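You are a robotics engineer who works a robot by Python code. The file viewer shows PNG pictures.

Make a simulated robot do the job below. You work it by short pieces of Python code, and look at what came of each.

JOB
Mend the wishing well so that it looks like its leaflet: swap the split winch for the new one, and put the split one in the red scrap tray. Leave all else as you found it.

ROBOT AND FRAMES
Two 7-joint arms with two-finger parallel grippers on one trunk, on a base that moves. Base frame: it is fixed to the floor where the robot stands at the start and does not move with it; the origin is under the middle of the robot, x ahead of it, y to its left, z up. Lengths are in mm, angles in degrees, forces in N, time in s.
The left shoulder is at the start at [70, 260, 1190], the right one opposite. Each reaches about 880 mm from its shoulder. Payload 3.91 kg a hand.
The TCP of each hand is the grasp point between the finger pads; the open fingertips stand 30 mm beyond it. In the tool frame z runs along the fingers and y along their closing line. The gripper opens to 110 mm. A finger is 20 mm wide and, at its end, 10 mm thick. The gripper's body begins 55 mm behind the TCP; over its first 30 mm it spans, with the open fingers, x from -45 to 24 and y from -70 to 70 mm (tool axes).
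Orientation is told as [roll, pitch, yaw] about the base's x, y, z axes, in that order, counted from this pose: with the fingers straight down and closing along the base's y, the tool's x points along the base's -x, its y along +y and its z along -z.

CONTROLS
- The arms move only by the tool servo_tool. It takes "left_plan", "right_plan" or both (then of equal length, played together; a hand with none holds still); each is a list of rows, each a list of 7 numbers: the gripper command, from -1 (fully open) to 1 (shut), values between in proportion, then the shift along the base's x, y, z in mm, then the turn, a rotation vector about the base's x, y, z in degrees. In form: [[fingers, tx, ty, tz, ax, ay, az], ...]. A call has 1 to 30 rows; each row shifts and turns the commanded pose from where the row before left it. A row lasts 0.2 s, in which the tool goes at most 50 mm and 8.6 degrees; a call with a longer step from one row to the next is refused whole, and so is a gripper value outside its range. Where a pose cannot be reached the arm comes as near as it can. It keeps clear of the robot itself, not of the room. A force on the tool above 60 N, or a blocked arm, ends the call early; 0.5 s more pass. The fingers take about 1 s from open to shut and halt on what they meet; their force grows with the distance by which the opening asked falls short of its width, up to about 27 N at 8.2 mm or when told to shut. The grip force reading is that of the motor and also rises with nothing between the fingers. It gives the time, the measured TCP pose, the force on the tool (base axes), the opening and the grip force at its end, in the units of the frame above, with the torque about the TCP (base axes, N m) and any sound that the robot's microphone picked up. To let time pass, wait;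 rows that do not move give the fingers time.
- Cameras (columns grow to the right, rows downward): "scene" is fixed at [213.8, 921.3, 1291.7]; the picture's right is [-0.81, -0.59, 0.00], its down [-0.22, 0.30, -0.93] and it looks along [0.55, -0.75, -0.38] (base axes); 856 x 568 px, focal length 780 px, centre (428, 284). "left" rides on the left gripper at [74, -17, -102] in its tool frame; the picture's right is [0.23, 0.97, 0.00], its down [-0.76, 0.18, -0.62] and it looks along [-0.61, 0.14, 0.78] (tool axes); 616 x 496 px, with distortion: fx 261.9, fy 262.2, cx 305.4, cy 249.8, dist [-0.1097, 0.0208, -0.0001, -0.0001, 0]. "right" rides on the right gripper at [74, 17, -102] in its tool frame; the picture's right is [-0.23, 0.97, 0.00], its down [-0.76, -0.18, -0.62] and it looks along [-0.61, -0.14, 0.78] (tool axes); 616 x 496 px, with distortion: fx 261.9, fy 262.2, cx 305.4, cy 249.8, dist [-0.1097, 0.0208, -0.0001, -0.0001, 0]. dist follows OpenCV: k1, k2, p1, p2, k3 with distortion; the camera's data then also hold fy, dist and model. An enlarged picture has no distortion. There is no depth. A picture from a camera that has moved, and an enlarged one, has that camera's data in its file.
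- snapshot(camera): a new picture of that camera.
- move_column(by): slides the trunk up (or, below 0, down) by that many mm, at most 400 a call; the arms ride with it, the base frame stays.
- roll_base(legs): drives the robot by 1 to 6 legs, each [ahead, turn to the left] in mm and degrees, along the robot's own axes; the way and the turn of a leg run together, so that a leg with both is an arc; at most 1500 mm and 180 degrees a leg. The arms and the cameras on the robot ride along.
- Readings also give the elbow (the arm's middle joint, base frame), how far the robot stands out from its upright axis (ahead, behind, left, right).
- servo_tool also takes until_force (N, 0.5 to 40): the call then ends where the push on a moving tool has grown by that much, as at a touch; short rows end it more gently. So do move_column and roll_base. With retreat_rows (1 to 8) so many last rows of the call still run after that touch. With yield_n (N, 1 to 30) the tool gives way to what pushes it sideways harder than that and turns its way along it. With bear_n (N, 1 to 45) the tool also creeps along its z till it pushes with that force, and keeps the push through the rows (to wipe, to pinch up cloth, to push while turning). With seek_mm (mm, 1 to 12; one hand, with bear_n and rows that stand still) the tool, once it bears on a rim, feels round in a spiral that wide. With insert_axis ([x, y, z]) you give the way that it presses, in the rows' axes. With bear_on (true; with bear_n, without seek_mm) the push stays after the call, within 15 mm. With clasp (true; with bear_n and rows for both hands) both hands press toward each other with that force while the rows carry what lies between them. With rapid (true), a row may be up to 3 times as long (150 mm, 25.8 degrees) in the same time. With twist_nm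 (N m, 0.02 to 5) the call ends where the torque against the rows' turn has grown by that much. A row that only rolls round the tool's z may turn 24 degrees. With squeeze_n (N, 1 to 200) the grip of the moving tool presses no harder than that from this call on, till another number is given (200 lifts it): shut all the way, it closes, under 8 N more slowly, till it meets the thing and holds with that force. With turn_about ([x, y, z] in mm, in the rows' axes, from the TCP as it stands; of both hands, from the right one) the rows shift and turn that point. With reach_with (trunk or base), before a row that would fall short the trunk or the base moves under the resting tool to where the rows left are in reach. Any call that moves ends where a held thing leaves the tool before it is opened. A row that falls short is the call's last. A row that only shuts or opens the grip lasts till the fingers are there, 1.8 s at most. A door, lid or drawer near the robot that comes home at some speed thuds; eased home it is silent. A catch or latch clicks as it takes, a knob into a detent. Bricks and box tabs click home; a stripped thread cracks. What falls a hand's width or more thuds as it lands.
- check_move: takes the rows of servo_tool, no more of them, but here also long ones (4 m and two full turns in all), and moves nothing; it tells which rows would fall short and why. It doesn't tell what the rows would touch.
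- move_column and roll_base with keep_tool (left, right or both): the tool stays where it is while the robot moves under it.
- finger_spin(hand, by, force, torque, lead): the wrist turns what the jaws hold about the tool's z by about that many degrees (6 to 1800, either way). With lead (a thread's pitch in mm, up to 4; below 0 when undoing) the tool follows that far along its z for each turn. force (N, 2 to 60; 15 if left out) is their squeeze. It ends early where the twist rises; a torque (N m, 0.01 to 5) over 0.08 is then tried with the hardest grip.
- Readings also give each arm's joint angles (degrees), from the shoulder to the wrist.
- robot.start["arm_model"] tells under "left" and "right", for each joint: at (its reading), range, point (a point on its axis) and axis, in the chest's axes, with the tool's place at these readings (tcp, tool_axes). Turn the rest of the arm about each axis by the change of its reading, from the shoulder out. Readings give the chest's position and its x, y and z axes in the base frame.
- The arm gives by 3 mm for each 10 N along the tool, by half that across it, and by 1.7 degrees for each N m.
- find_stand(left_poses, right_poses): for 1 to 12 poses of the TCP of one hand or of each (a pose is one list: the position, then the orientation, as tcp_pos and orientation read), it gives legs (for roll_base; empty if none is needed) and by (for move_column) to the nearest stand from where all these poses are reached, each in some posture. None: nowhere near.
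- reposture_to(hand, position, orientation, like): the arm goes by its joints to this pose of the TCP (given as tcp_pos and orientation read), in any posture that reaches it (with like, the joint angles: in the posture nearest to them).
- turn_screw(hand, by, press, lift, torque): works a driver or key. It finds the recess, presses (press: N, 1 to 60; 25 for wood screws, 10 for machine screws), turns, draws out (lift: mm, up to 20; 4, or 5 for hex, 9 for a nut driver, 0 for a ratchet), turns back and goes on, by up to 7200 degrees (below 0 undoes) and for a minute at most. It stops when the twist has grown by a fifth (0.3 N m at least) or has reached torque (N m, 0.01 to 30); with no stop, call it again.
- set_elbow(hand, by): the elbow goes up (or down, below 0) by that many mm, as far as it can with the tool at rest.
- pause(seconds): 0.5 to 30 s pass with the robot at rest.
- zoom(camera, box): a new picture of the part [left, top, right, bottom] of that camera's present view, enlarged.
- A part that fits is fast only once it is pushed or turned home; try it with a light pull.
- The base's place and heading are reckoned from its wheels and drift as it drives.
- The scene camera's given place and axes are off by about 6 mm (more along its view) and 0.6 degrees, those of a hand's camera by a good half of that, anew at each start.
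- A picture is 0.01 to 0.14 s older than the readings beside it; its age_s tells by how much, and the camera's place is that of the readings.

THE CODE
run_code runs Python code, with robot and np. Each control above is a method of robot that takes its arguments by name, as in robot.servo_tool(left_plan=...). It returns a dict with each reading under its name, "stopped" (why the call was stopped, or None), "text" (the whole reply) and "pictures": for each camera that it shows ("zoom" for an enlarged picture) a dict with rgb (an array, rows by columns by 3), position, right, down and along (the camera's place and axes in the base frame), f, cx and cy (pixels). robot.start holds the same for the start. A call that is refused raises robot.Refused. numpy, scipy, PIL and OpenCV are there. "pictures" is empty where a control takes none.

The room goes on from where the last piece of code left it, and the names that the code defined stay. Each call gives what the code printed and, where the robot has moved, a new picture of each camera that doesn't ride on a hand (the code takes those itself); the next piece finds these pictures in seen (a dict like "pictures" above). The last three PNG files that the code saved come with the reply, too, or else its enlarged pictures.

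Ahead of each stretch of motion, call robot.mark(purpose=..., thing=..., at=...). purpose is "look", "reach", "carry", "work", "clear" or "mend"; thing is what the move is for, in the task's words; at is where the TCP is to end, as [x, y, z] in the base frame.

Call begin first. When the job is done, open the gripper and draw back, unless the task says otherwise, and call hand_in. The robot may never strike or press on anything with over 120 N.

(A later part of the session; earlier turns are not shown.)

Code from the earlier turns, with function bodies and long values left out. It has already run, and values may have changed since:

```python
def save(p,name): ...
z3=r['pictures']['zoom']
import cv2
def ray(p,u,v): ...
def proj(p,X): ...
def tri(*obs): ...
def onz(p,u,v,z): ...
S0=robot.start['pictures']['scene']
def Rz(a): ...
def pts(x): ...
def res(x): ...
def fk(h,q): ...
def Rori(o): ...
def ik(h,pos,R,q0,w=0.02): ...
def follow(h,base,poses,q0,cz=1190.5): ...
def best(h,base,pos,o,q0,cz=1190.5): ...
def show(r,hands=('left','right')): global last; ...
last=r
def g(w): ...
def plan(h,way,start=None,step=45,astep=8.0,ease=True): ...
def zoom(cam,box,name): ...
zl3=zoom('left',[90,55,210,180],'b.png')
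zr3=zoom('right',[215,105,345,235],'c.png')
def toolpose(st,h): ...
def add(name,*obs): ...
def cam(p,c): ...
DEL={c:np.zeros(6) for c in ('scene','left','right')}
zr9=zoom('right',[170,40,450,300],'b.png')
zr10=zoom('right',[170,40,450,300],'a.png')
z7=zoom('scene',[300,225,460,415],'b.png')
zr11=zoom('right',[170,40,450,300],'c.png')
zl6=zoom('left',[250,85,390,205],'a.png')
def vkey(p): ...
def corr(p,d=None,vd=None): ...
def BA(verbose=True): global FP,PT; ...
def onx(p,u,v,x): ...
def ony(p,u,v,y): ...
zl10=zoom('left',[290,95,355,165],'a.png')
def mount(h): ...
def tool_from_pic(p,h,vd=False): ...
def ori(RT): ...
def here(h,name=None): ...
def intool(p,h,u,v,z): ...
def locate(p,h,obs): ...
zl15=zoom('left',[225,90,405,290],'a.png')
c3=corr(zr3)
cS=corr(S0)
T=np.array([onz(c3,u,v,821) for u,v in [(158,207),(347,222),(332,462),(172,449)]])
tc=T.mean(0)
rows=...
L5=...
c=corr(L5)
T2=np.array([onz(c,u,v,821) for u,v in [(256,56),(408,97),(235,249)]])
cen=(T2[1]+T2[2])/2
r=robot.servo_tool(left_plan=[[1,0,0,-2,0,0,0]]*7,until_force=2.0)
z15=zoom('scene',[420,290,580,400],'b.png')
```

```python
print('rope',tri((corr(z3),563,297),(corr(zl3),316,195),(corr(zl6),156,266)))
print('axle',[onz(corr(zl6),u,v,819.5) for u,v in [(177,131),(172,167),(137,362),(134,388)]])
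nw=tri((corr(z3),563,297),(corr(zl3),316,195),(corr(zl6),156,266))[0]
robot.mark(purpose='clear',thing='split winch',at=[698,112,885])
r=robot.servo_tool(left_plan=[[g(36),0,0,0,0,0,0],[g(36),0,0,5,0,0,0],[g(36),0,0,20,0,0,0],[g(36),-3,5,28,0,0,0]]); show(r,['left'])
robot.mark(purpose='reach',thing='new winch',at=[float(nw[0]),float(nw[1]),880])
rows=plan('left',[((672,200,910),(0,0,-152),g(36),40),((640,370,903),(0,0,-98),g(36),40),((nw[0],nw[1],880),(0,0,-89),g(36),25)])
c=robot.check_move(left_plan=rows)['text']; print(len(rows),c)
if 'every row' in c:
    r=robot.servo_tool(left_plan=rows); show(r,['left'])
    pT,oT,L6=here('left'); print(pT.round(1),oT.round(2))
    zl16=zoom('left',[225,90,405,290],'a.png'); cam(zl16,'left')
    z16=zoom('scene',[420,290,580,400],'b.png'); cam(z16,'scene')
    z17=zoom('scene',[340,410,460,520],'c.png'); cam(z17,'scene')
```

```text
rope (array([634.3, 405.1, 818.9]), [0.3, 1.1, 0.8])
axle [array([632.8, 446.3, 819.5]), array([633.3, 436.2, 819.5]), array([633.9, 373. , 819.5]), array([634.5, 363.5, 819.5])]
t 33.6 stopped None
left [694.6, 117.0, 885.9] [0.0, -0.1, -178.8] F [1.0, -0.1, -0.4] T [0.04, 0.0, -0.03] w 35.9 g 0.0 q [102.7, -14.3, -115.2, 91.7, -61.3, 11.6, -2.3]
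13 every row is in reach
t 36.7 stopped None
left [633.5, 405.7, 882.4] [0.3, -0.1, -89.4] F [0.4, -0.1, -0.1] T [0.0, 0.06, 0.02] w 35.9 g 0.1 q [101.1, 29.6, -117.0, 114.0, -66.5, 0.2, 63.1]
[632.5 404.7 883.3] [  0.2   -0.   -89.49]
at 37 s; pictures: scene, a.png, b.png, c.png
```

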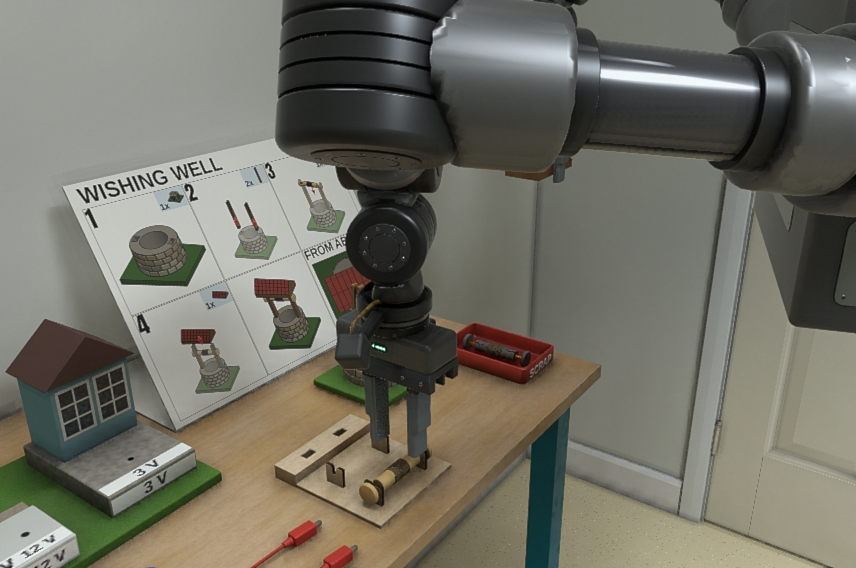

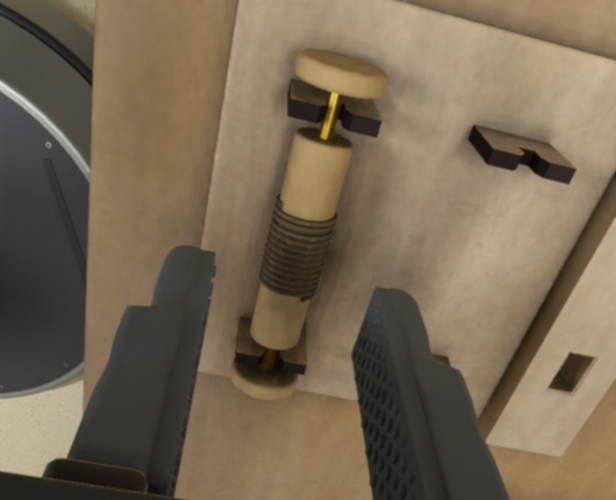

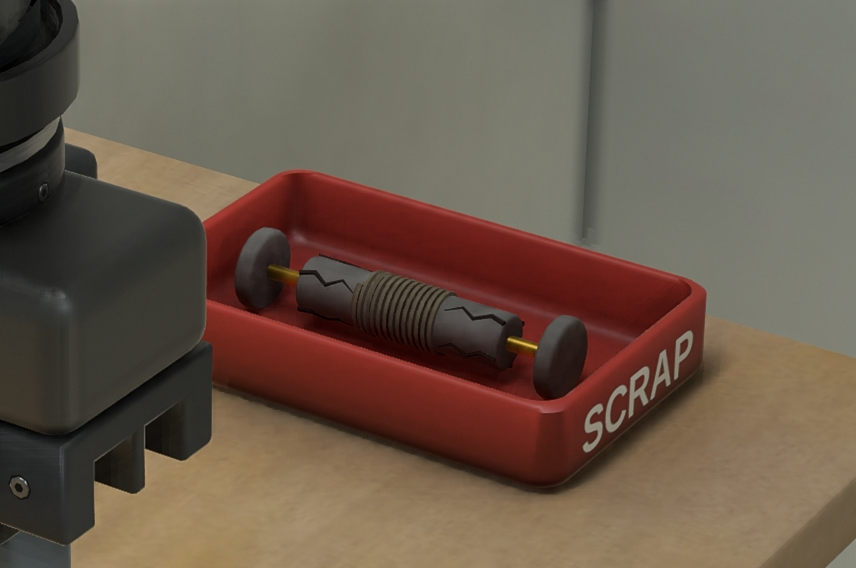

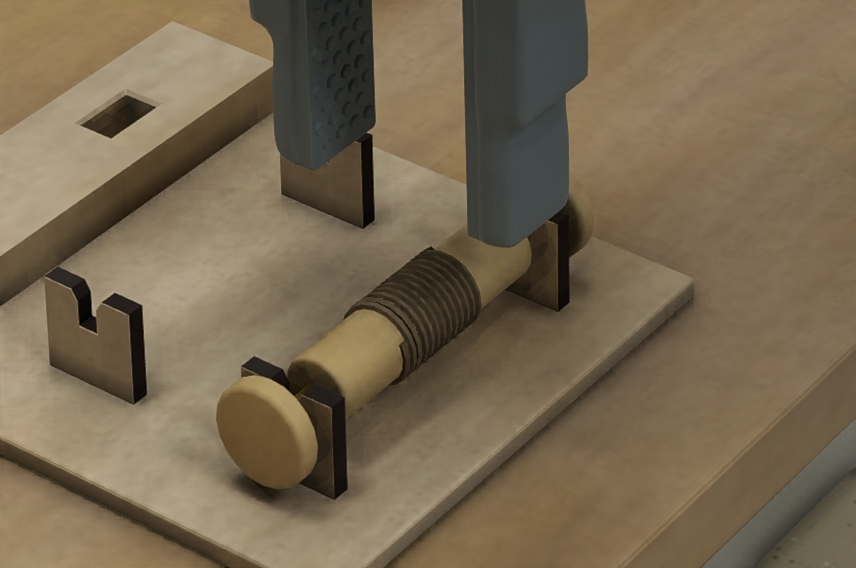

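```python
for z in (62,64):
    print(z,[intool(zl16,'left',u,v,z).tolist() for u,v in [(335,95),(325,137),(271,352),(266,367),(270,230),(328,245),(295,62),(388,84),(231,373),(298,385)]])
print(locate(zl16,'left',[(PT['sock-'],(573,373)),(PT['blk x+y-'],(562,456))]))
```

```text
62 [[40.29, 2.16, 62.0], [30.56, 2.37, 62.0], [-34.89, 2.98, 62.0], [-40.84, 2.65, 62.0], [3.95, -5.76, 62.0], [3.31, 10.73, 62.0], [44.95, -8.76, 62.0], [45.38, 13.64, 62.0], [-45.66, -7.75, 62.0], [-45.49, 14.25, 62.0]]
64 [[39.9, 2.4, 64.0], [30.05, 2.62, 64.0], [-36.22, 3.24, 64.0], [-42.24, 2.91, 64.0], [3.1, -5.61, 64.0], [2.46, 11.08, 64.0], [44.61, -8.65, 64.0], [45.05, 14.03, 64.0], [-47.12, -7.62, 64.0], [-46.95, 14.64, 64.0]]
(array([630.18773133, 405.21326057, 881.14490569]), array([-0.3, -0.5, -0.5, -0.3, -1.9,  0.5, -1.8]))
at 37 s; pictures: none, as the robot has not moved
```

```python
robot.mark(purpose='reach',thing='new winch',at=[634.5,405,840])
r=robot.servo_tool(left_plan=[[g(36),1.3,-0.3,-16,0,0,0.25],[g(32),1.2,-0.2,-15,0,0,0.2],[g(32),0,0,-10,0,0,0]]); show(r,['left'])
pT,oT,L7=here('left'); print(pT.round(1),oT.round(2))
zl17=zoom('left',[225,90,405,290],'a.png'); cam(zl17,'left')
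z18=zoom('scene',[340,410,460,520],'c.png'); cam(z18,'scene')
```

```text
t 37.6 stopped None
left [636.0, 405.8, 839.9] [0.1, 0.1, -88.9] F [1.2, 0.2, 0.3] T [-0.02, 0.01, 0.0] w 31.4 g 0.0 q [95.8, 28.5, -118.3, 110.0, -64.3, -3.8, 60.8]
[634.7 405.2 840.8] [ 1.100e-01  3.000e-02 -8.905e+01]
at 38 s; pictures: scene, a.png, c.png
```

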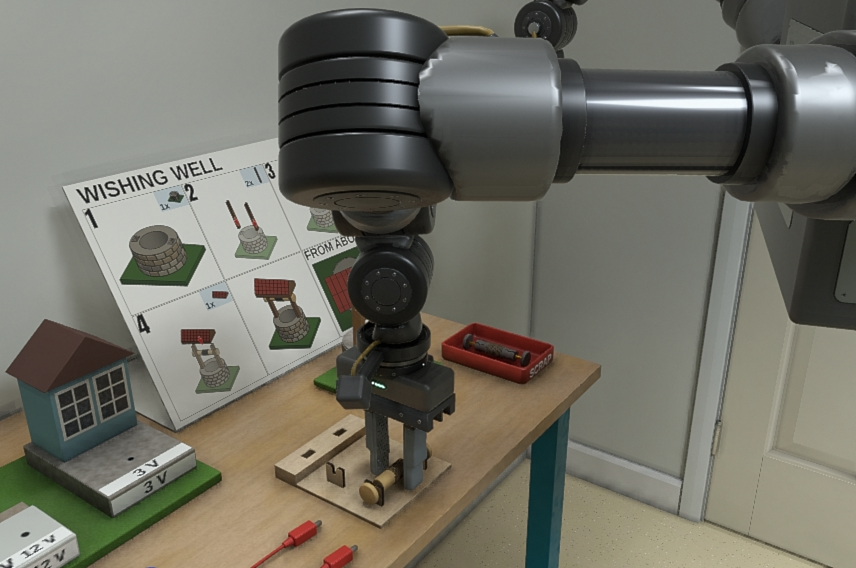

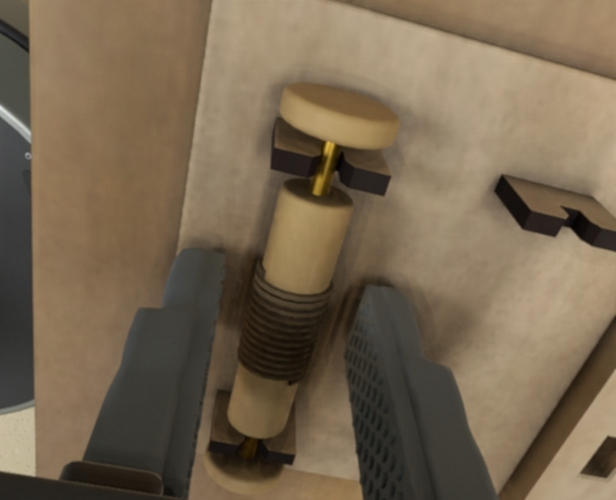

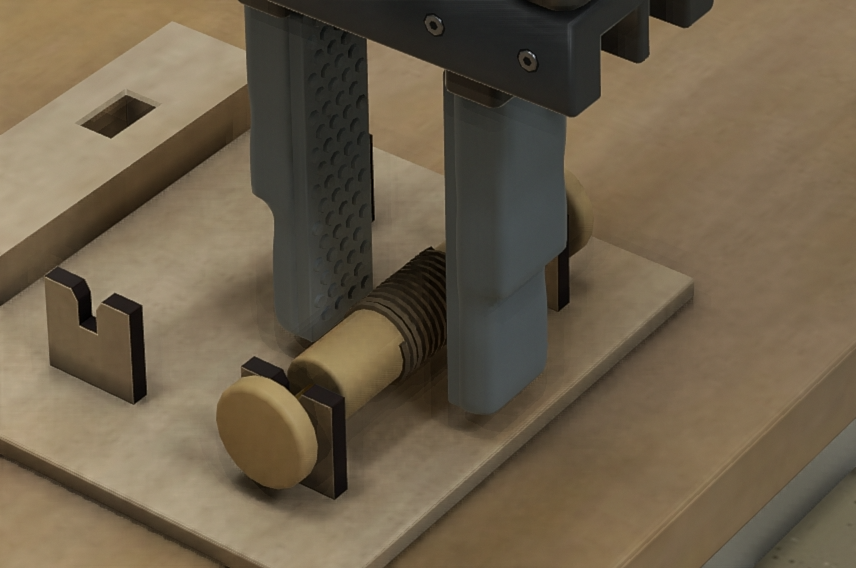

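```python
o_=[intool(zl17,'left',u,v,21) for u,v in [(330,145),(319,193),(251,442),(246,457),(249,305),(322,322),(281,102),(399,129)]]; print([a.tolist() for a in o_])
off=np.mean([o_[0][1],o_[1][1],o_[2][1],o_[3][1]]); print('offset',off)
assert abs(off)<2.5
r=robot.servo_tool(left_plan=[[1,float(off),0,0,0,0,0],[1,0,0,0,0,0,0],[1,0,0,0,0,0,0],[1,0,0,0,0,0,0]],squeeze_n=15); show(r,['left'])
if 12<r['left_gripper_width']<18 and np.linalg.norm(r['left_wrist_force'])<3:
    robot.mark(purpose='carry',thing='new winch',at=[791.7,242,975])
    r=robot.servo_tool(left_plan=[[1,0,0,5,0,0,0],[1,0,0,10,0,0,0],[1,0,0,20,0,0,0]]); show(r,['left'])
    pT,oT,L8=here('left'); print(pT.round(1),oT.round(2))
    zl18=zoom('left',[225,90,405,290],'a.png'); cam(zl18,'left')
    z19=zoom('scene',[335,390,465,520],'c.png'); cam(z19,'scene')
```

```text
[[40.0, -1.42, 21.0], [30.84, -1.08, 21.0], [-36.4, -1.33, 21.0], [-41.98, -1.58, 21.0], [3.38, -9.61, 21.0], [2.81, 7.16, 21.0], [45.15, -11.94, 21.0], [45.55, 10.11, 21.0]]
offset -1.3525
t 38.8 stopped None
left [635.5, 404.9, 841.3] [0.1, 0.1, -88.9] F [-0.1, 0.2, 0.3] T [-0.02, 0.03, 0.02] w 13.6 g 15.4 q [95.8, 28.6, -118.2, 110.3, -64.4, -3.9, 61.0]
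  >> left_mean force: [0.16, -0.16, 0.38]
  >> right_mean force: [0.29, 0.36, -0.77]
t 39.8 stopped None
left [633.6, 403.4, 874.4] [0.1, 0.1, -88.9] F [0.4, -0.8, -0.2] T [0.02, 0.01, -0.02] w 13.6 g 15.2 q [99.6, 29.5, -116.3, 113.1, -67.0, -0.7, 63.0]
[632.5 403.6 874.4] [ 1.700e-01  6.000e-02 -8.893e+01]
at 40 s; pictures: scene, a.png, c.png
```

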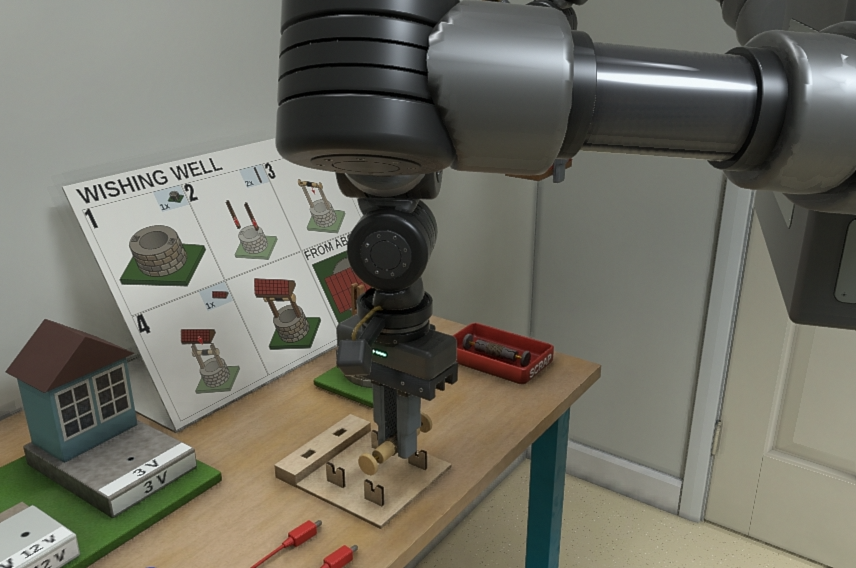

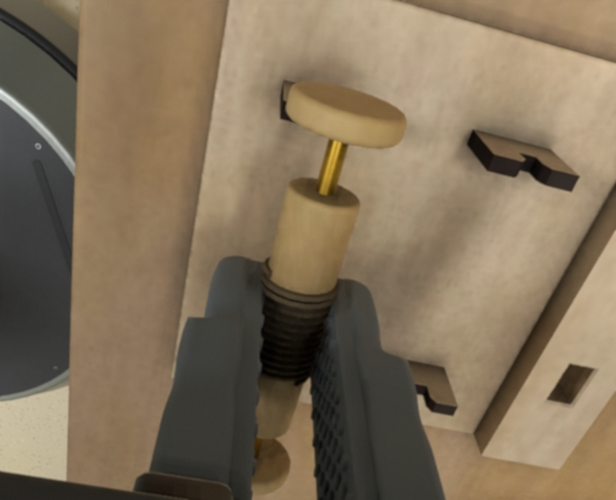

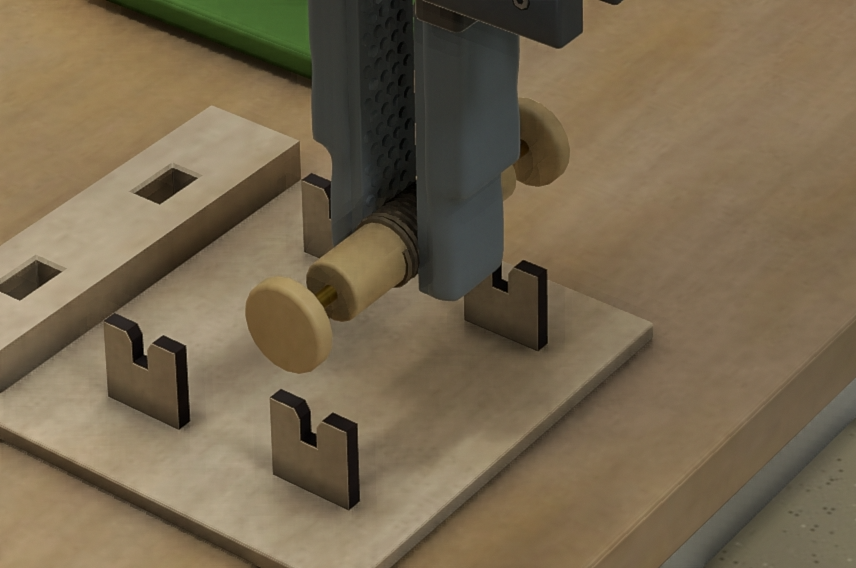

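```python
st0=((np.array(last['left_tcp_pos'])+pT)/2,(0.1,0.1,-88.9))
rows=plan('left',[((665,372,945),(0.1,0,-89),1,42),((735,300,990),(0.1,0,-89),1,42),((785,248,990),(0.1,0,-89),1,36),((791.7,241.5,978),(0.1,0,-89),1,14)],start=st0)
c=robot.check_move(left_plan=rows)['text']; print(len(rows),c)
if 'every row' in c:
    r=robot.servo_tool(left_plan=rows); show(r,['left'])
    pT,oT,L9=here('left'); print(pT.round(1),oT.round(2))
    zl19=zoom('left',[225,90,405,290],'a.png'); cam(zl19,'left')
    z20=zoom('scene',[325,235,440,320],'b.png'); cam(z20,'scene')
```

```text
10 every row is in reach
t 42.4 stopped None
left [794.5, 243.0, 978.1] [0.1, 0.1, -88.9] F [-0.5, -0.5, 0.4] T [0.0, -0.02, -0.02] w 13.6 g 15.5 q [109.2, -4.6, -115.8, 73.5, -69.0, 25.8, 60.0]
[794.1 243.4 978.8] [ 8.0e-02  1.7e-01 -8.9e+01]
at 42 s; pictures: scene, a.png, b.png
```

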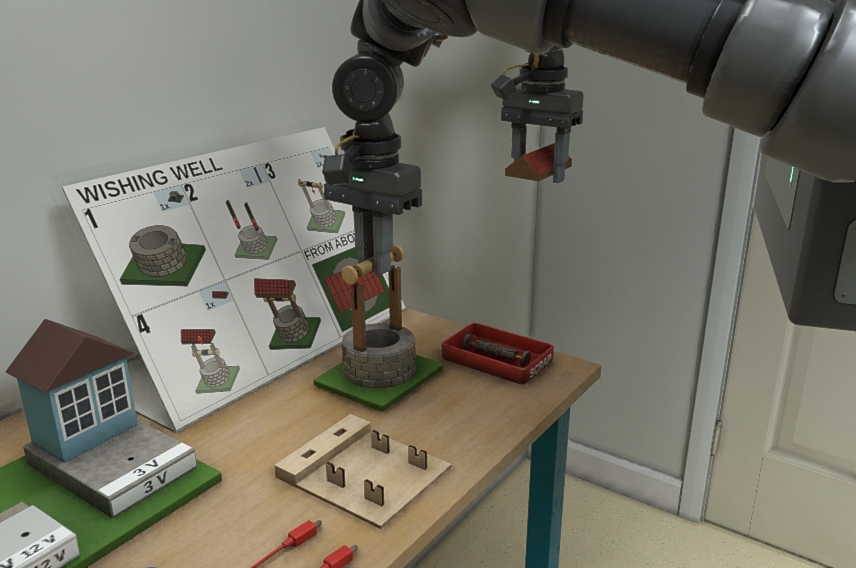

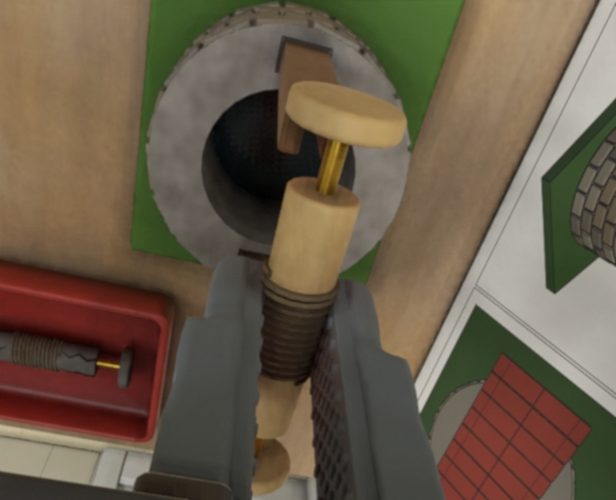

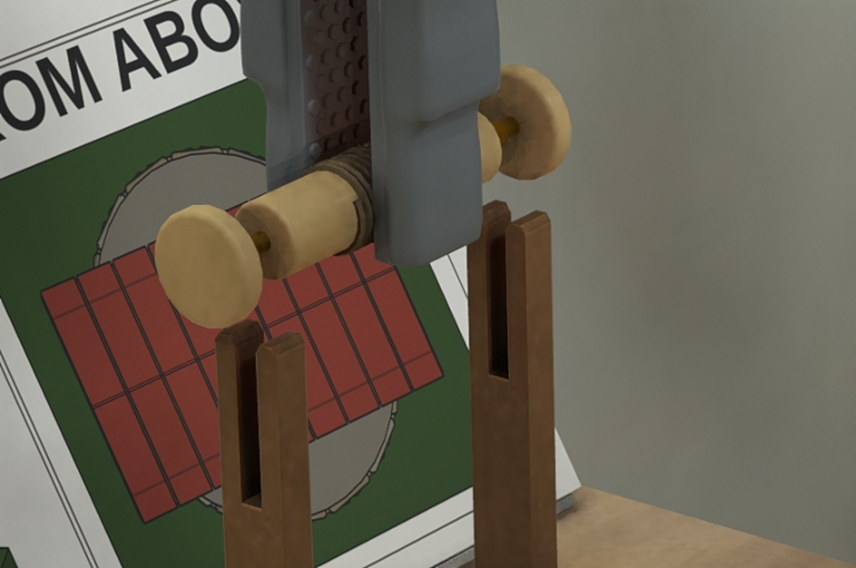

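```python
zl20=zoom('left',[290,95,355,185],'a.png'); cam(zl20,'left')
c=corr(z20)
for k in PT:
    if 'prong' in k: print(k,PT[k].round(1),proj(c,PT[k]).round(0),proj(corr(zl20),PT[k]).round(0))
print('disc+ centre',tri((c,203,267),(corr(zl19),347,98)))
print('axle at drum+',tri((c,266,240),(corr(zl19),326,190)))
print('axle at disc-',tri((c,514,126),(corr(zl19),254,455)))
print('in tool',[intool(zl19,'left',u,v,21).tolist() for u,v in [(338,143),(326,190),(287,102),(406,129)]])
```

```text
prong y+x- [786.2 278.2 942.3] [[281. 336.]] [[234. 267.]]
prong y+x+ [795.9 278.1 942.2] [[240. 324.]] [[330. 293.]]
prong y-x- [787.5 205.7 941.8] [[530. 216.]] [[102. 841.]]
prong y-x+ [797.1 206.  942. ] [[489. 205.]] [[175. 854.]]
disc+ centre (array([792.3, 291.6, 958.2]), [0.4, 0.4])
axle at drum+ (array([793.2, 274.4, 957.4]), [0.8, 0.8])
axle at disc- (array([795.2, 200.8, 956.3]), [0.5, 0.5])
in tool [[40.68, -0.07, 21.0], [31.72, 0.1, 21.0], [45.39, -10.89, 21.0], [45.85, 11.36, 21.0]]
at 42 s; pictures: a.png
```

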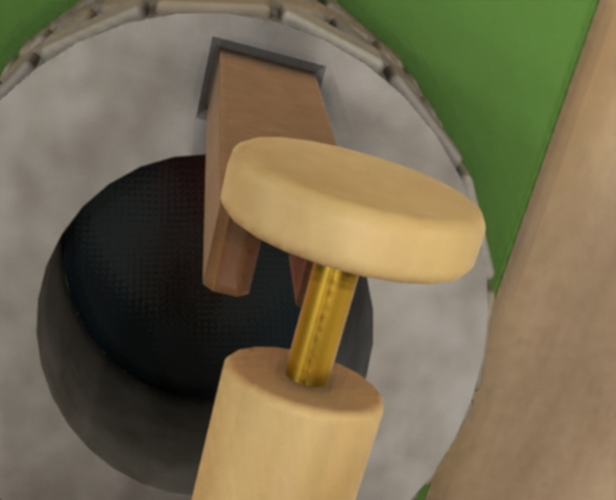

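```python
robot.mark(purpose='carry',thing='new winch',at=[791.7,241,932])
r=robot.servo_tool(left_plan=[[1,-2.4,-2.6,-2,0,0,0],[1,0,0,-5,0,0,0]],until_force=3); show(r,['left'])
pT,oT,L10=here('left'); print(pT.round(1),oT.round(2))
zl21=zoom('left',[290,95,355,185],'a.png'); cam(zl21,'left')
z21=zoom('scene',[325,235,440,320],'b.png'); cam(z21,'scene')
```

```text
t 43.5 stopped None
left [791.4, 239.5, 972.5] [0.1, 0.1, -88.9] F [0.0, 1.1, 0.5] T [0.01, -0.03, 0.0] w 13.6 g 14.9 q [108.6, -4.5, -115.4, 74.6, -68.7, 24.7, 61.0]
[788.9 239.9 972.3] [  0.1    0.23 -88.92]
at 43 s; pictures: scene, a.png, b.png
```

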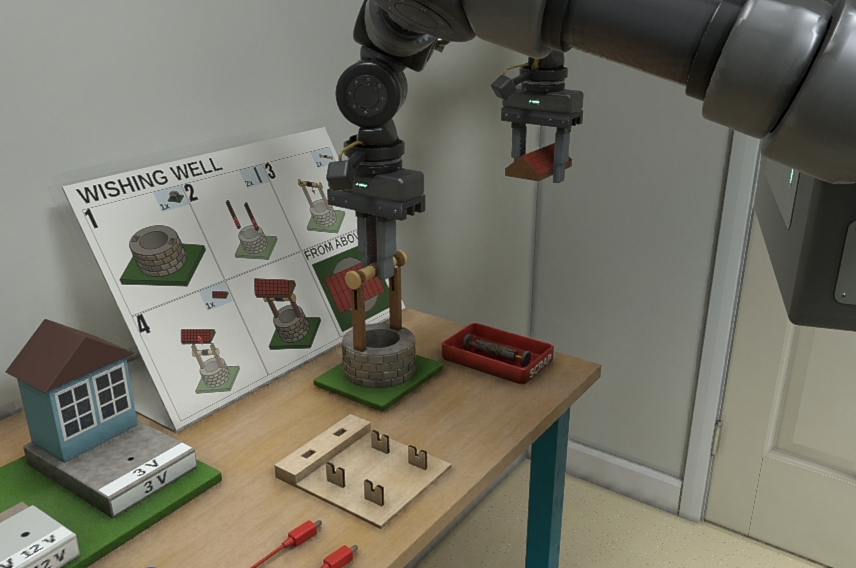

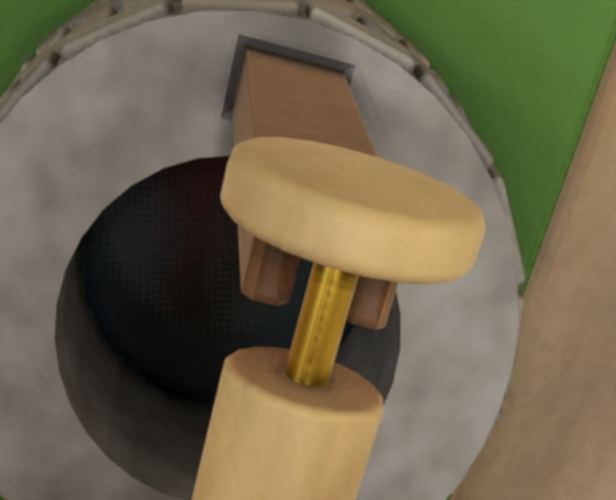

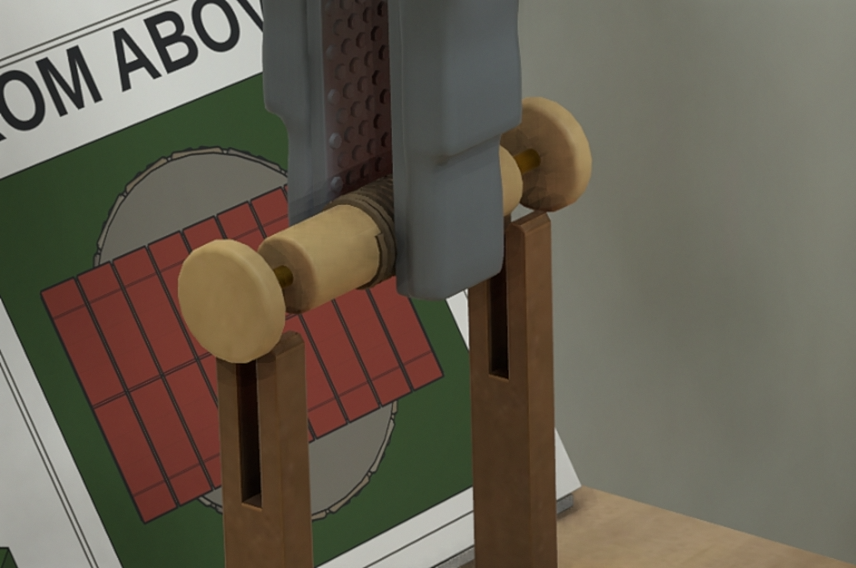

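```python
a=intool(zl21,'left',266,303,30.3); b=intool(zl21,'left',366,327,30.3); print(a,b,(a+b)/2,np.linalg.norm(a-b))
print('ref world',onz(corr(zl10),231,412,942),onz(corr(zl10),358,441,942))
print('axle',intool(zl21,'left',335,270,21),intool(zl21,'left',310,376,21),'drum end',intool(zl21,'left',226,362,21),intool(zl21,'left',383,404,21))
```

```text
[34.16 -4.18 30.3 ] [34.14  5.5  30.3 ] [34.15  0.66 30.3 ] 9.680020661134975
ref world [786.7 274.  942. ] [796.5 274.2 942. ]
axle [40.85 -0.12 21.  ] [31.63  0.24 21.  ] drum end [31.16 -7.34 21.  ] [30.66  7.33 21.  ]
at 43 s; pictures: none, as the robot has not moved
```

```python
r=robot.servo_tool(left_plan=[[1,0.4,0.9,-3,0,0,0]]+[[1,0,0,-3,0,0,0]]*5,until_force=2); show(r,['left'])
zl22=zoom('left',[290,95,355,185],'a.png'); cam(zl22,'left')
z22=zoom('scene',[325,250,440,335],'b.png'); cam(z22,'scene')
```

```text
t 45.0 stopped None
left [792.5, 241.2, 953.1] [0.1, 0.1, -88.9] F [-0.2, 0.1, 0.5] T [0.03, 0.03, 0.06] w 13.6 g 14.7 q [106.7, -4.4, -116.0, 74.4, -67.9, 23.1, 60.9]
at 45 s; pictures: scene, a.png, b.png
```

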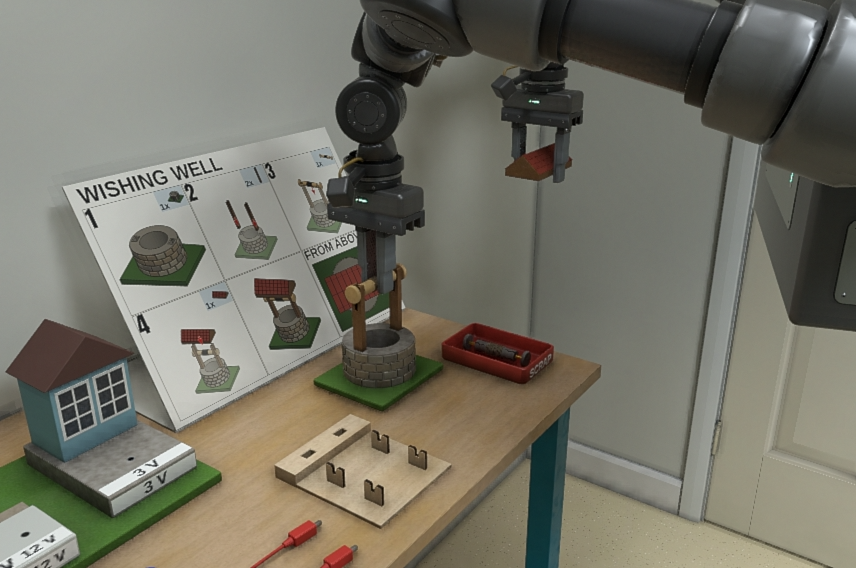

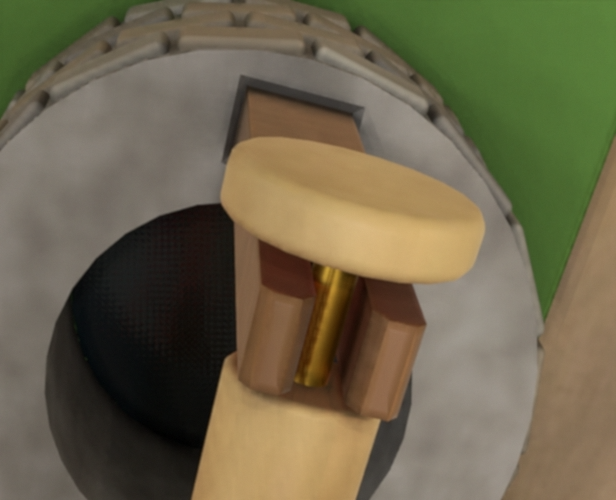

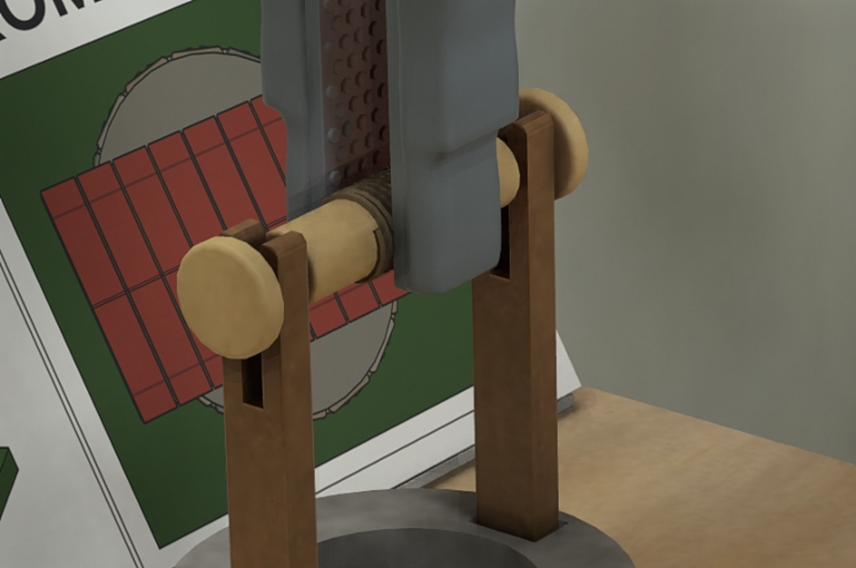

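```python
r=robot.servo_tool(left_plan=[[1,0,0,-4,0,0,0]]*4+[[1,0,0,-1.5,0,0,0]]*6,until_force=2); show(r,['left'])
zl23=zoom('left',[225,90,405,290],'a.png'); cam(zl23,'left')
z23=zoom('scene',[325,250,440,335],'b.png'); cam(z23,'scene')
```

```text
t 47.3 stopped stopped in row 9 (left hand): the force on the tool changed by as much as was asked; the commanded pose now lies on the row's line, as far along as the tool got
left [791.3, 240.8, 933.1] [0.1, 0.1, -88.9] F [0.4, 0.0, 0.2] T [-0.01, -0.02, 0.0] w 13.6 g 15.1 q [104.5, -4.6, -116.6, 74.0, -66.9, 21.2, 61.0]
at 47 s; pictures: scene, a.png, b.png
```

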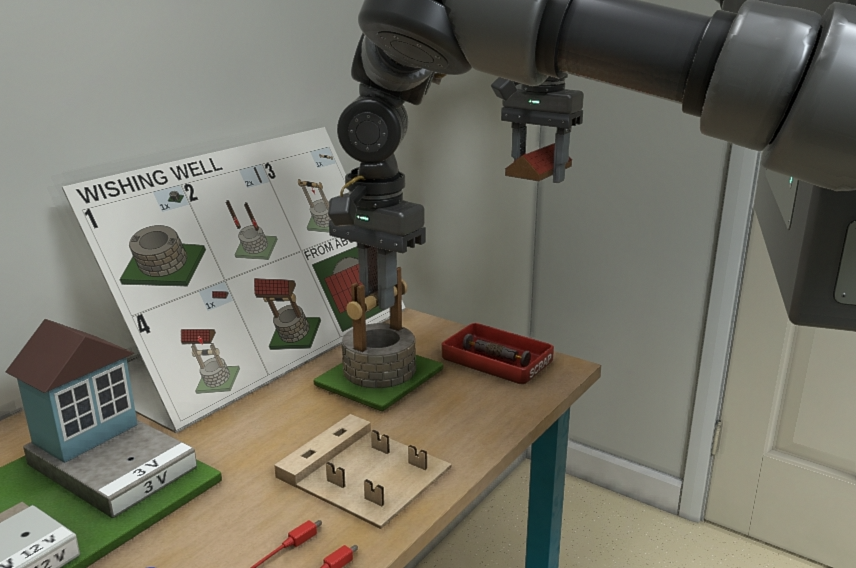

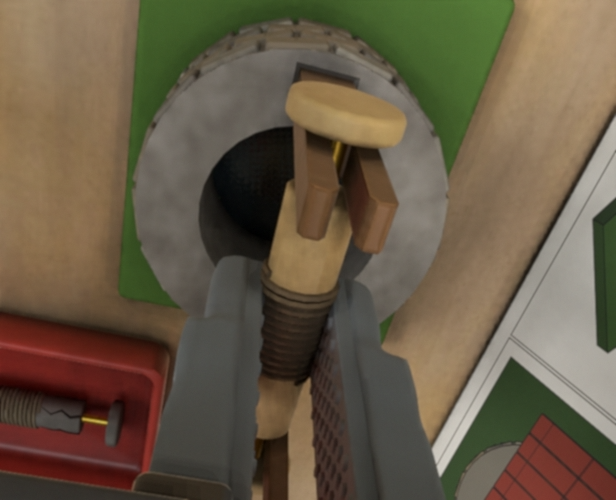

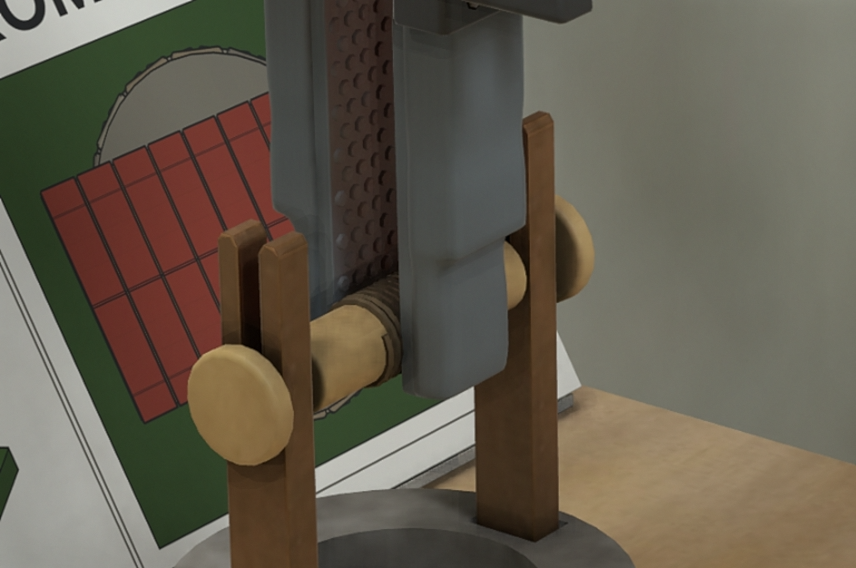

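```python
robot.mark(purpose='clear',thing='new winch',at=[700,490,1060])
rows=[[g(36),0,0,0,0,0,0],[g(36),0,0,4,0,0,0]]
p0=np.array(last['left_tcp_pos'])+[0,0,4]
rows+=plan('left',[((791.5,241,990),(0.1,0.1,-88.9),g(36),22),((770,285,1030),(0,0,-89),g(60),35),((700,490,1060),(0,0,-89),-1,45)],start=(p0,(0.1,0.1,-88.9)))
c=robot.check_move(left_plan=rows)['text']; print(len(rows),c)
if 'every row' in c:
    r=robot.servo_tool(left_plan=rows); show(r)
    z24=zoom('scene',[320,245,440,350],'b.png'); cam(z24,'scene')
```

```text
12 every row is in reach
t 51.1 stopped None
left [699.2, 491.7, 1061.1] [0.0, 0.0, -89.0] F [-0.2, -0.2, -0.2] T [0.0, 0.01, 0.03] w 109.5 g 0.1 q [124.3, 28.3, -125.0, 93.0, -71.3, 28.9, 41.6]
right [766.3, -114.3, 1021.2] [0.0, -0.2, -89.3] F [-0.2, 0.1, -0.3] T [0.03, -0.05, -0.02] w 55.9 g 16.3 q [127.4, 46.2, -122.3, 128.2, -71.8, 17.3, -83.7]
at 51 s; pictures: scene, b.png
```

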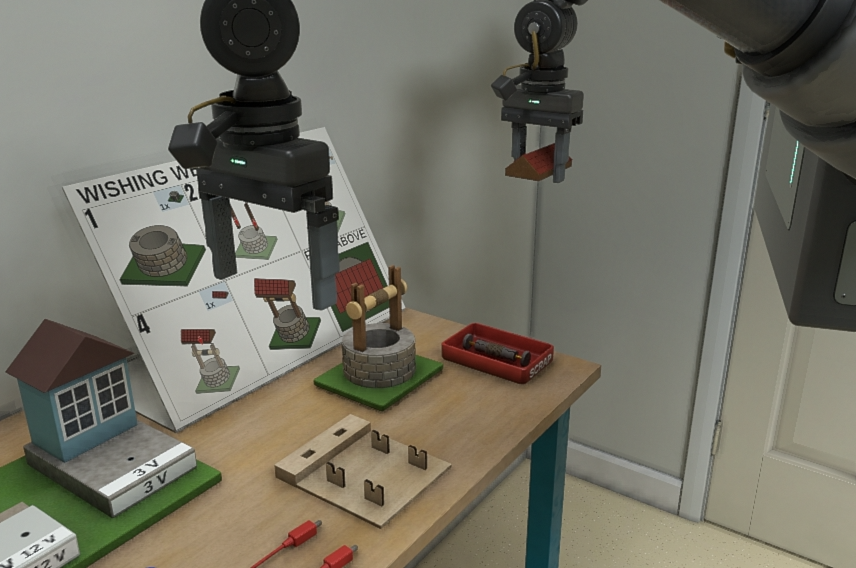

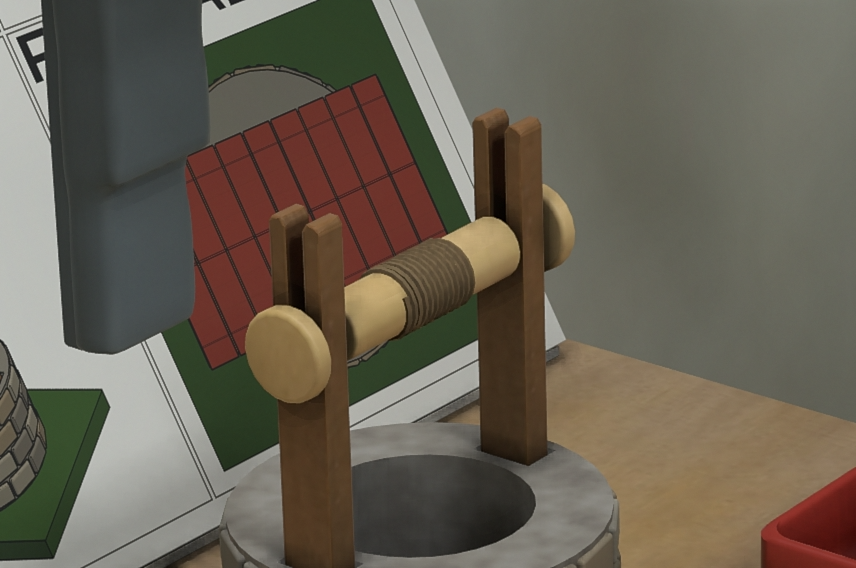

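```python
robot.mark(purpose='carry',thing='wishing well roof',at=[791.7,243,953])
rows=plan('right',[((768,-90,1020),(0,-0.2,-89.3),1,25),((789,222,1003),(0.2,-0.3,-89.2),1,42),((791,242,992),(0.2,-0.3,-89.2),1,24),((791.3,242.6,972),(0.2,-0.3,-89.2),1,10.5)])
c=robot.check_move(right_plan=rows)['text']; print(len(rows),c)
if 'every row' in c:
    r=robot.servo_tool(right_plan=rows); show(r,['right'])
    pT,oT,R7=here('right'); print(pT.round(1),oT.round(2))
    zr12=zoom('right',[170,40,450,300],'a.png'); cam(zr12,'right')
    z25=zoom('scene',[300,225,460,415],'b.png'); cam(z25,'scene')
    for p in (zr10,zr11): pp,RR=tool_from_pic(p,'right'); print(pp.round(1),ori(RR).round(2))
```

```text
12 every row is in reach
t 53.9 stopped None
right [793.2, 245.5, 971.0] [0.2, -0.3, -89.2] F [0.0, 0.0, -0.2] T [0.01, -0.01, 0.0] w 55.9 g 16.3 q [109.8, -8.5, -119.4, 71.3, -65.2, 28.4, -80.3]
[791.7 243.7 971.2] [  0.19  -0.15 -89.15]
[790.  242.9 952.8] [  0.22  -0.14 -89.21]
[788.9 241.5 992.5] [  0.18  -0.25 -89.18]
at 54 s; pictures: scene, a.png, b.png
```

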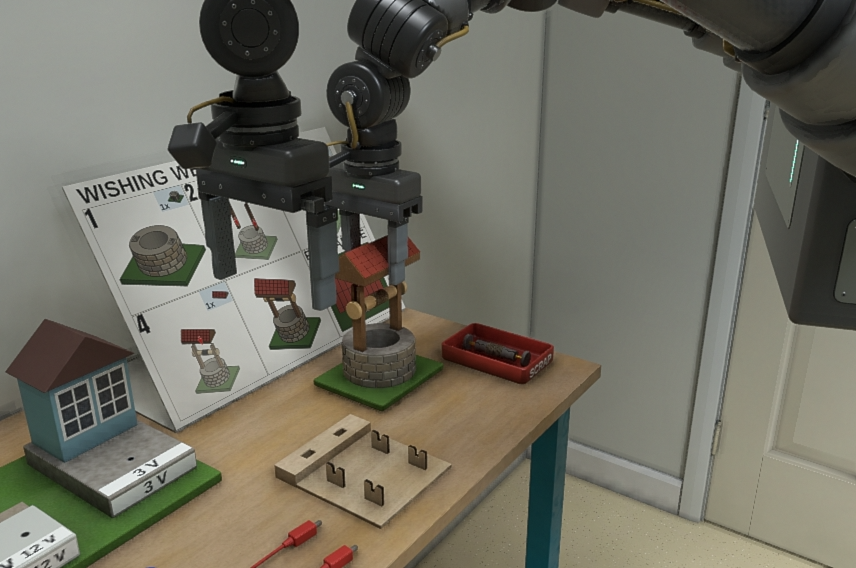

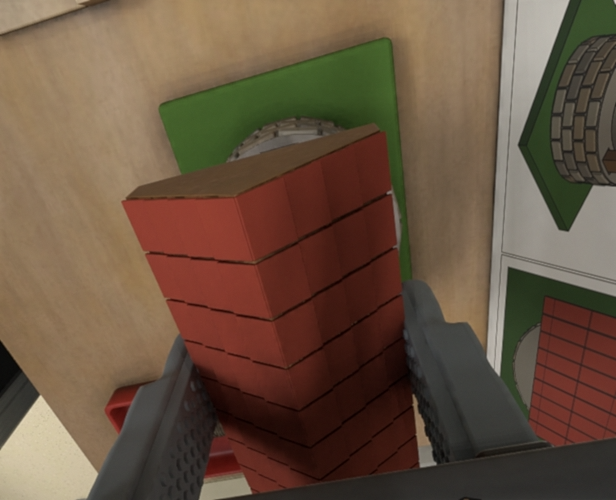

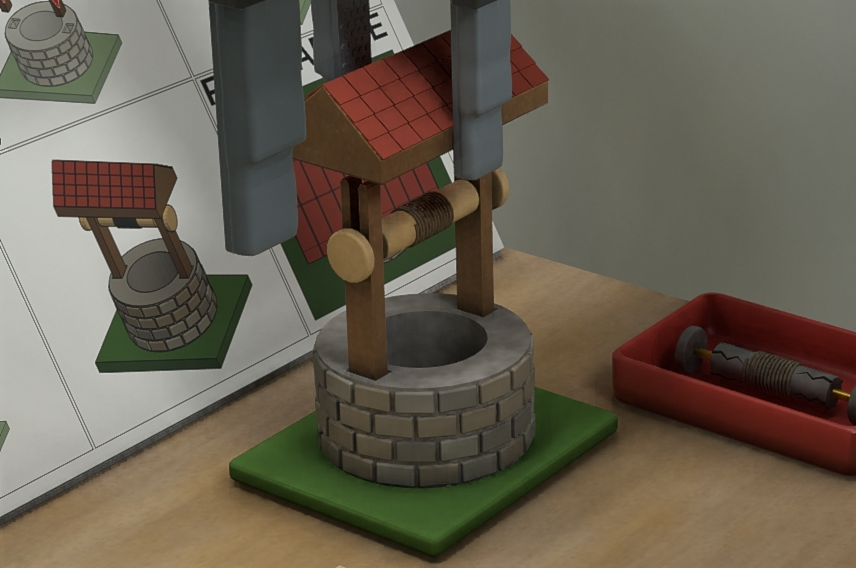

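```python
def green_corners(p):
    a=p['rgb'].astype(float); m=cv2.GaussianBlur(a[...,1]-a[...,0],(0,0),0.7)
    def cross(line):
        i=np.where((line[:-1]<12)&(line[1:]>=12))[0]
        return None if len(i)==0 else i[0]+(12-line[i[0]])/(line[i[0]+1]-line[i[0]])
    top=np.array([(u,15+cross(m[15:130,u])) for u in range(200,370,3)])
    lf=np.array([(130+cross(m[v,130:220]),v) for v in range(118,160,2)])
    rt=np.array([(440-cross(m[v,440:370:-1]),v) for v in range(50,120,2)])
    c=corr(p,DEL['right']); W=lambda P:np.array([onz(c,u,v,808) for u,v in P])
    t,l,r_=W(top),W(lf),W(rt)
    ft=np.polyfit(t[:,0]-791,t[:,1],1)
    return dict(y=ft[1],ang=np.degrees(ft[0]),xl=l[:,0].mean(),xr=r_[:,0].mean())
for p in (zr9,zr10,zr11,zr12):
    d=green_corners(p); pp,RR=tool_from_pic(p,'right')
    print({k:round(v,2) for k,v in d.items()},'tcp rel',round(pp[0]-(d['xl']+d['xr'])/2,2),round(pp[1]-d['y'],2),round(pp[2],1),'width',round(d['xr']-d['xl'],2))
cs_=corr(z7)
for nm,uvs in (('seated',[(390,231),(554,147)]),('+8',[(388,211),(553,128)]),('now',[(381,183),(547,102)])):
    print(nm,ony(cs_,*uvs[0],296.2),ony(cs_,*uvs[1],188.4))
```

```text
{'y': np.float64(307.99), 'ang': np.float64(1.02), 'xl': np.float64(735.04), 'xr': np.float64(845.93)} tcp rel 2.01 -65.45 951.7 width 110.89
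{'y': np.float64(307.55), 'ang': np.float64(0.88), 'xl': np.float64(734.72), 'xr': np.float64(846.09)} tcp rel -0.4 -64.62 952.8 width 111.37
{'y': np.float64(306.36), 'ang': np.float64(0.92), 'xl': np.float64(733.92), 'xr': np.float64(844.66)} tcp rel -0.4 -64.82 992.5 width 110.74
{'y': np.float64(306.78), 'ang': np.float64(0.94), 'xl': np.float64(734.94), 'xr': np.float64(845.64)} tcp rel 1.45 -63.09 971.2 width 110.7
seated [760.9 296.2 933.2] [762.3 188.4 932.9]
+8 [761.6 296.2 941.4] [762.8 188.4 941.4]
now [764.6 296.2 952.3] [765.8 188.4 952.3]
at 54 s; pictures: none, as the robot has not moved
```

```python
r=robot.servo_tool(right_plan=[[1,-1.7,-1.5,-3,0,0,0],[1,0,0,-4,0,0,0]],until_force=3); show(r,['right'])
zr13=zoom('right',[170,40,450,300],'a.png'); cam(zr13,'right')
z26=zoom('scene',[300,225,460,415],'b.png'); cam(z26,'scene')
def rel(p):
    d=green_corners(p); pp,RR=tool_from_pic(p,'right'); print('tcp rel',round(pp[0]-(d['xl']+d['xr'])/2,2),round(pp[1]-d['y'],2),round(pp[2],1),'ang',round(d['ang'],2),ori(RR).round(2))
rel(zr13)
```

```text
t 54.8 stopped None
right [790.2, 242.3, 964.6] [0.2, -0.3, -89.2] F [-0.4, 0.1, -1.2] T [0.0, 0.0, 0.0] w 55.9 g 16.3 q [109.2, -8.1, -119.3, 72.3, -64.9, 27.4, -79.6]
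tcp rel -1.48 -64.86 964.3 ang 0.82 [  0.22  -0.2  -89.27]
at 55 s; pictures: scene, a.png, b.png
```

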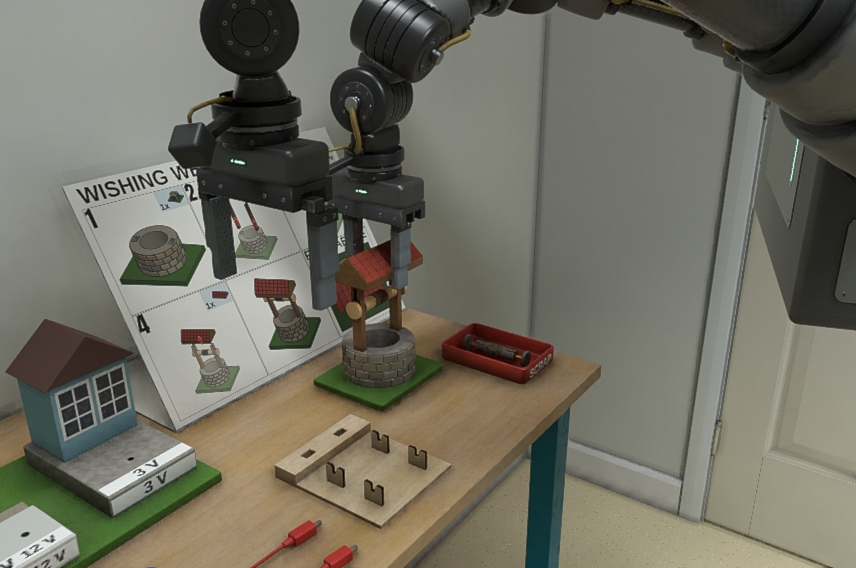

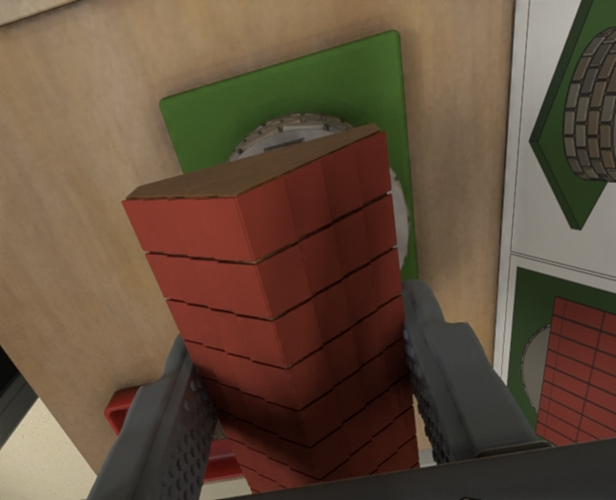

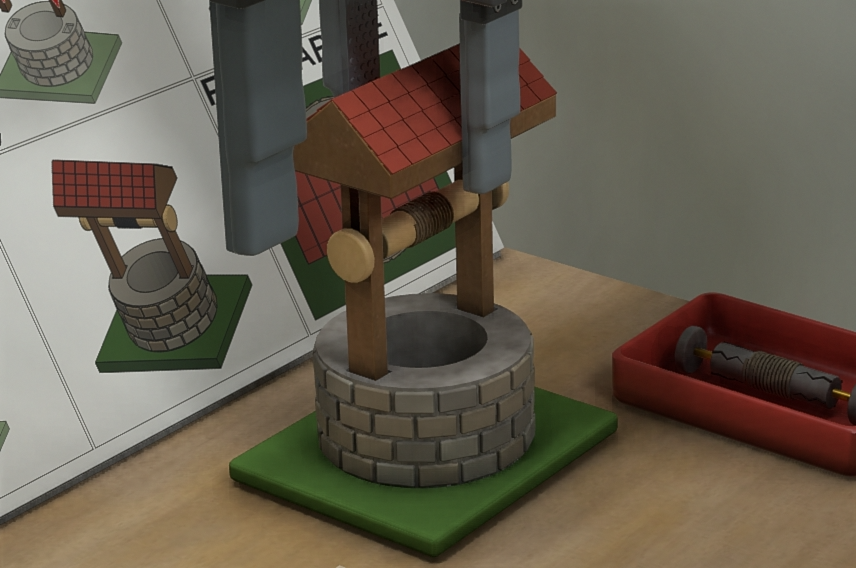

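```python
r=robot.servo_tool(right_plan=[[1,1.0,0.3,-0.7,0,0,0]]+[[1,0,0,-1.5,0,0,0]]*10,until_force=3); show(r,['right'])
zr14=zoom('right',[170,40,450,300],'a.png'); cam(zr14,'right')
z27=zoom('scene',[300,225,460,415],'b.png'); cam(z27,'scene')
rel(zr14)
```

```text
t 57.4 stopped stopped in row 11 (right hand): the force on the tool changed by as much as was asked; the commanded pose now lies on the row's line, as far along as the tool got
right [790.3, 240.6, 951.4] [0.2, -0.3, -89.2] F [0.1, 0.3, 1.1] T [0.0, -0.03, -0.02] w 55.9 g 16.3 q [107.8, -8.0, -119.8, 72.2, -64.2, 26.2, -79.6]
tcp rel 0.25 -65.79 952.4 ang 0.96 [  0.14  -0.18 -89.14]
at 57 s; pictures: scene, a.png, b.png
```

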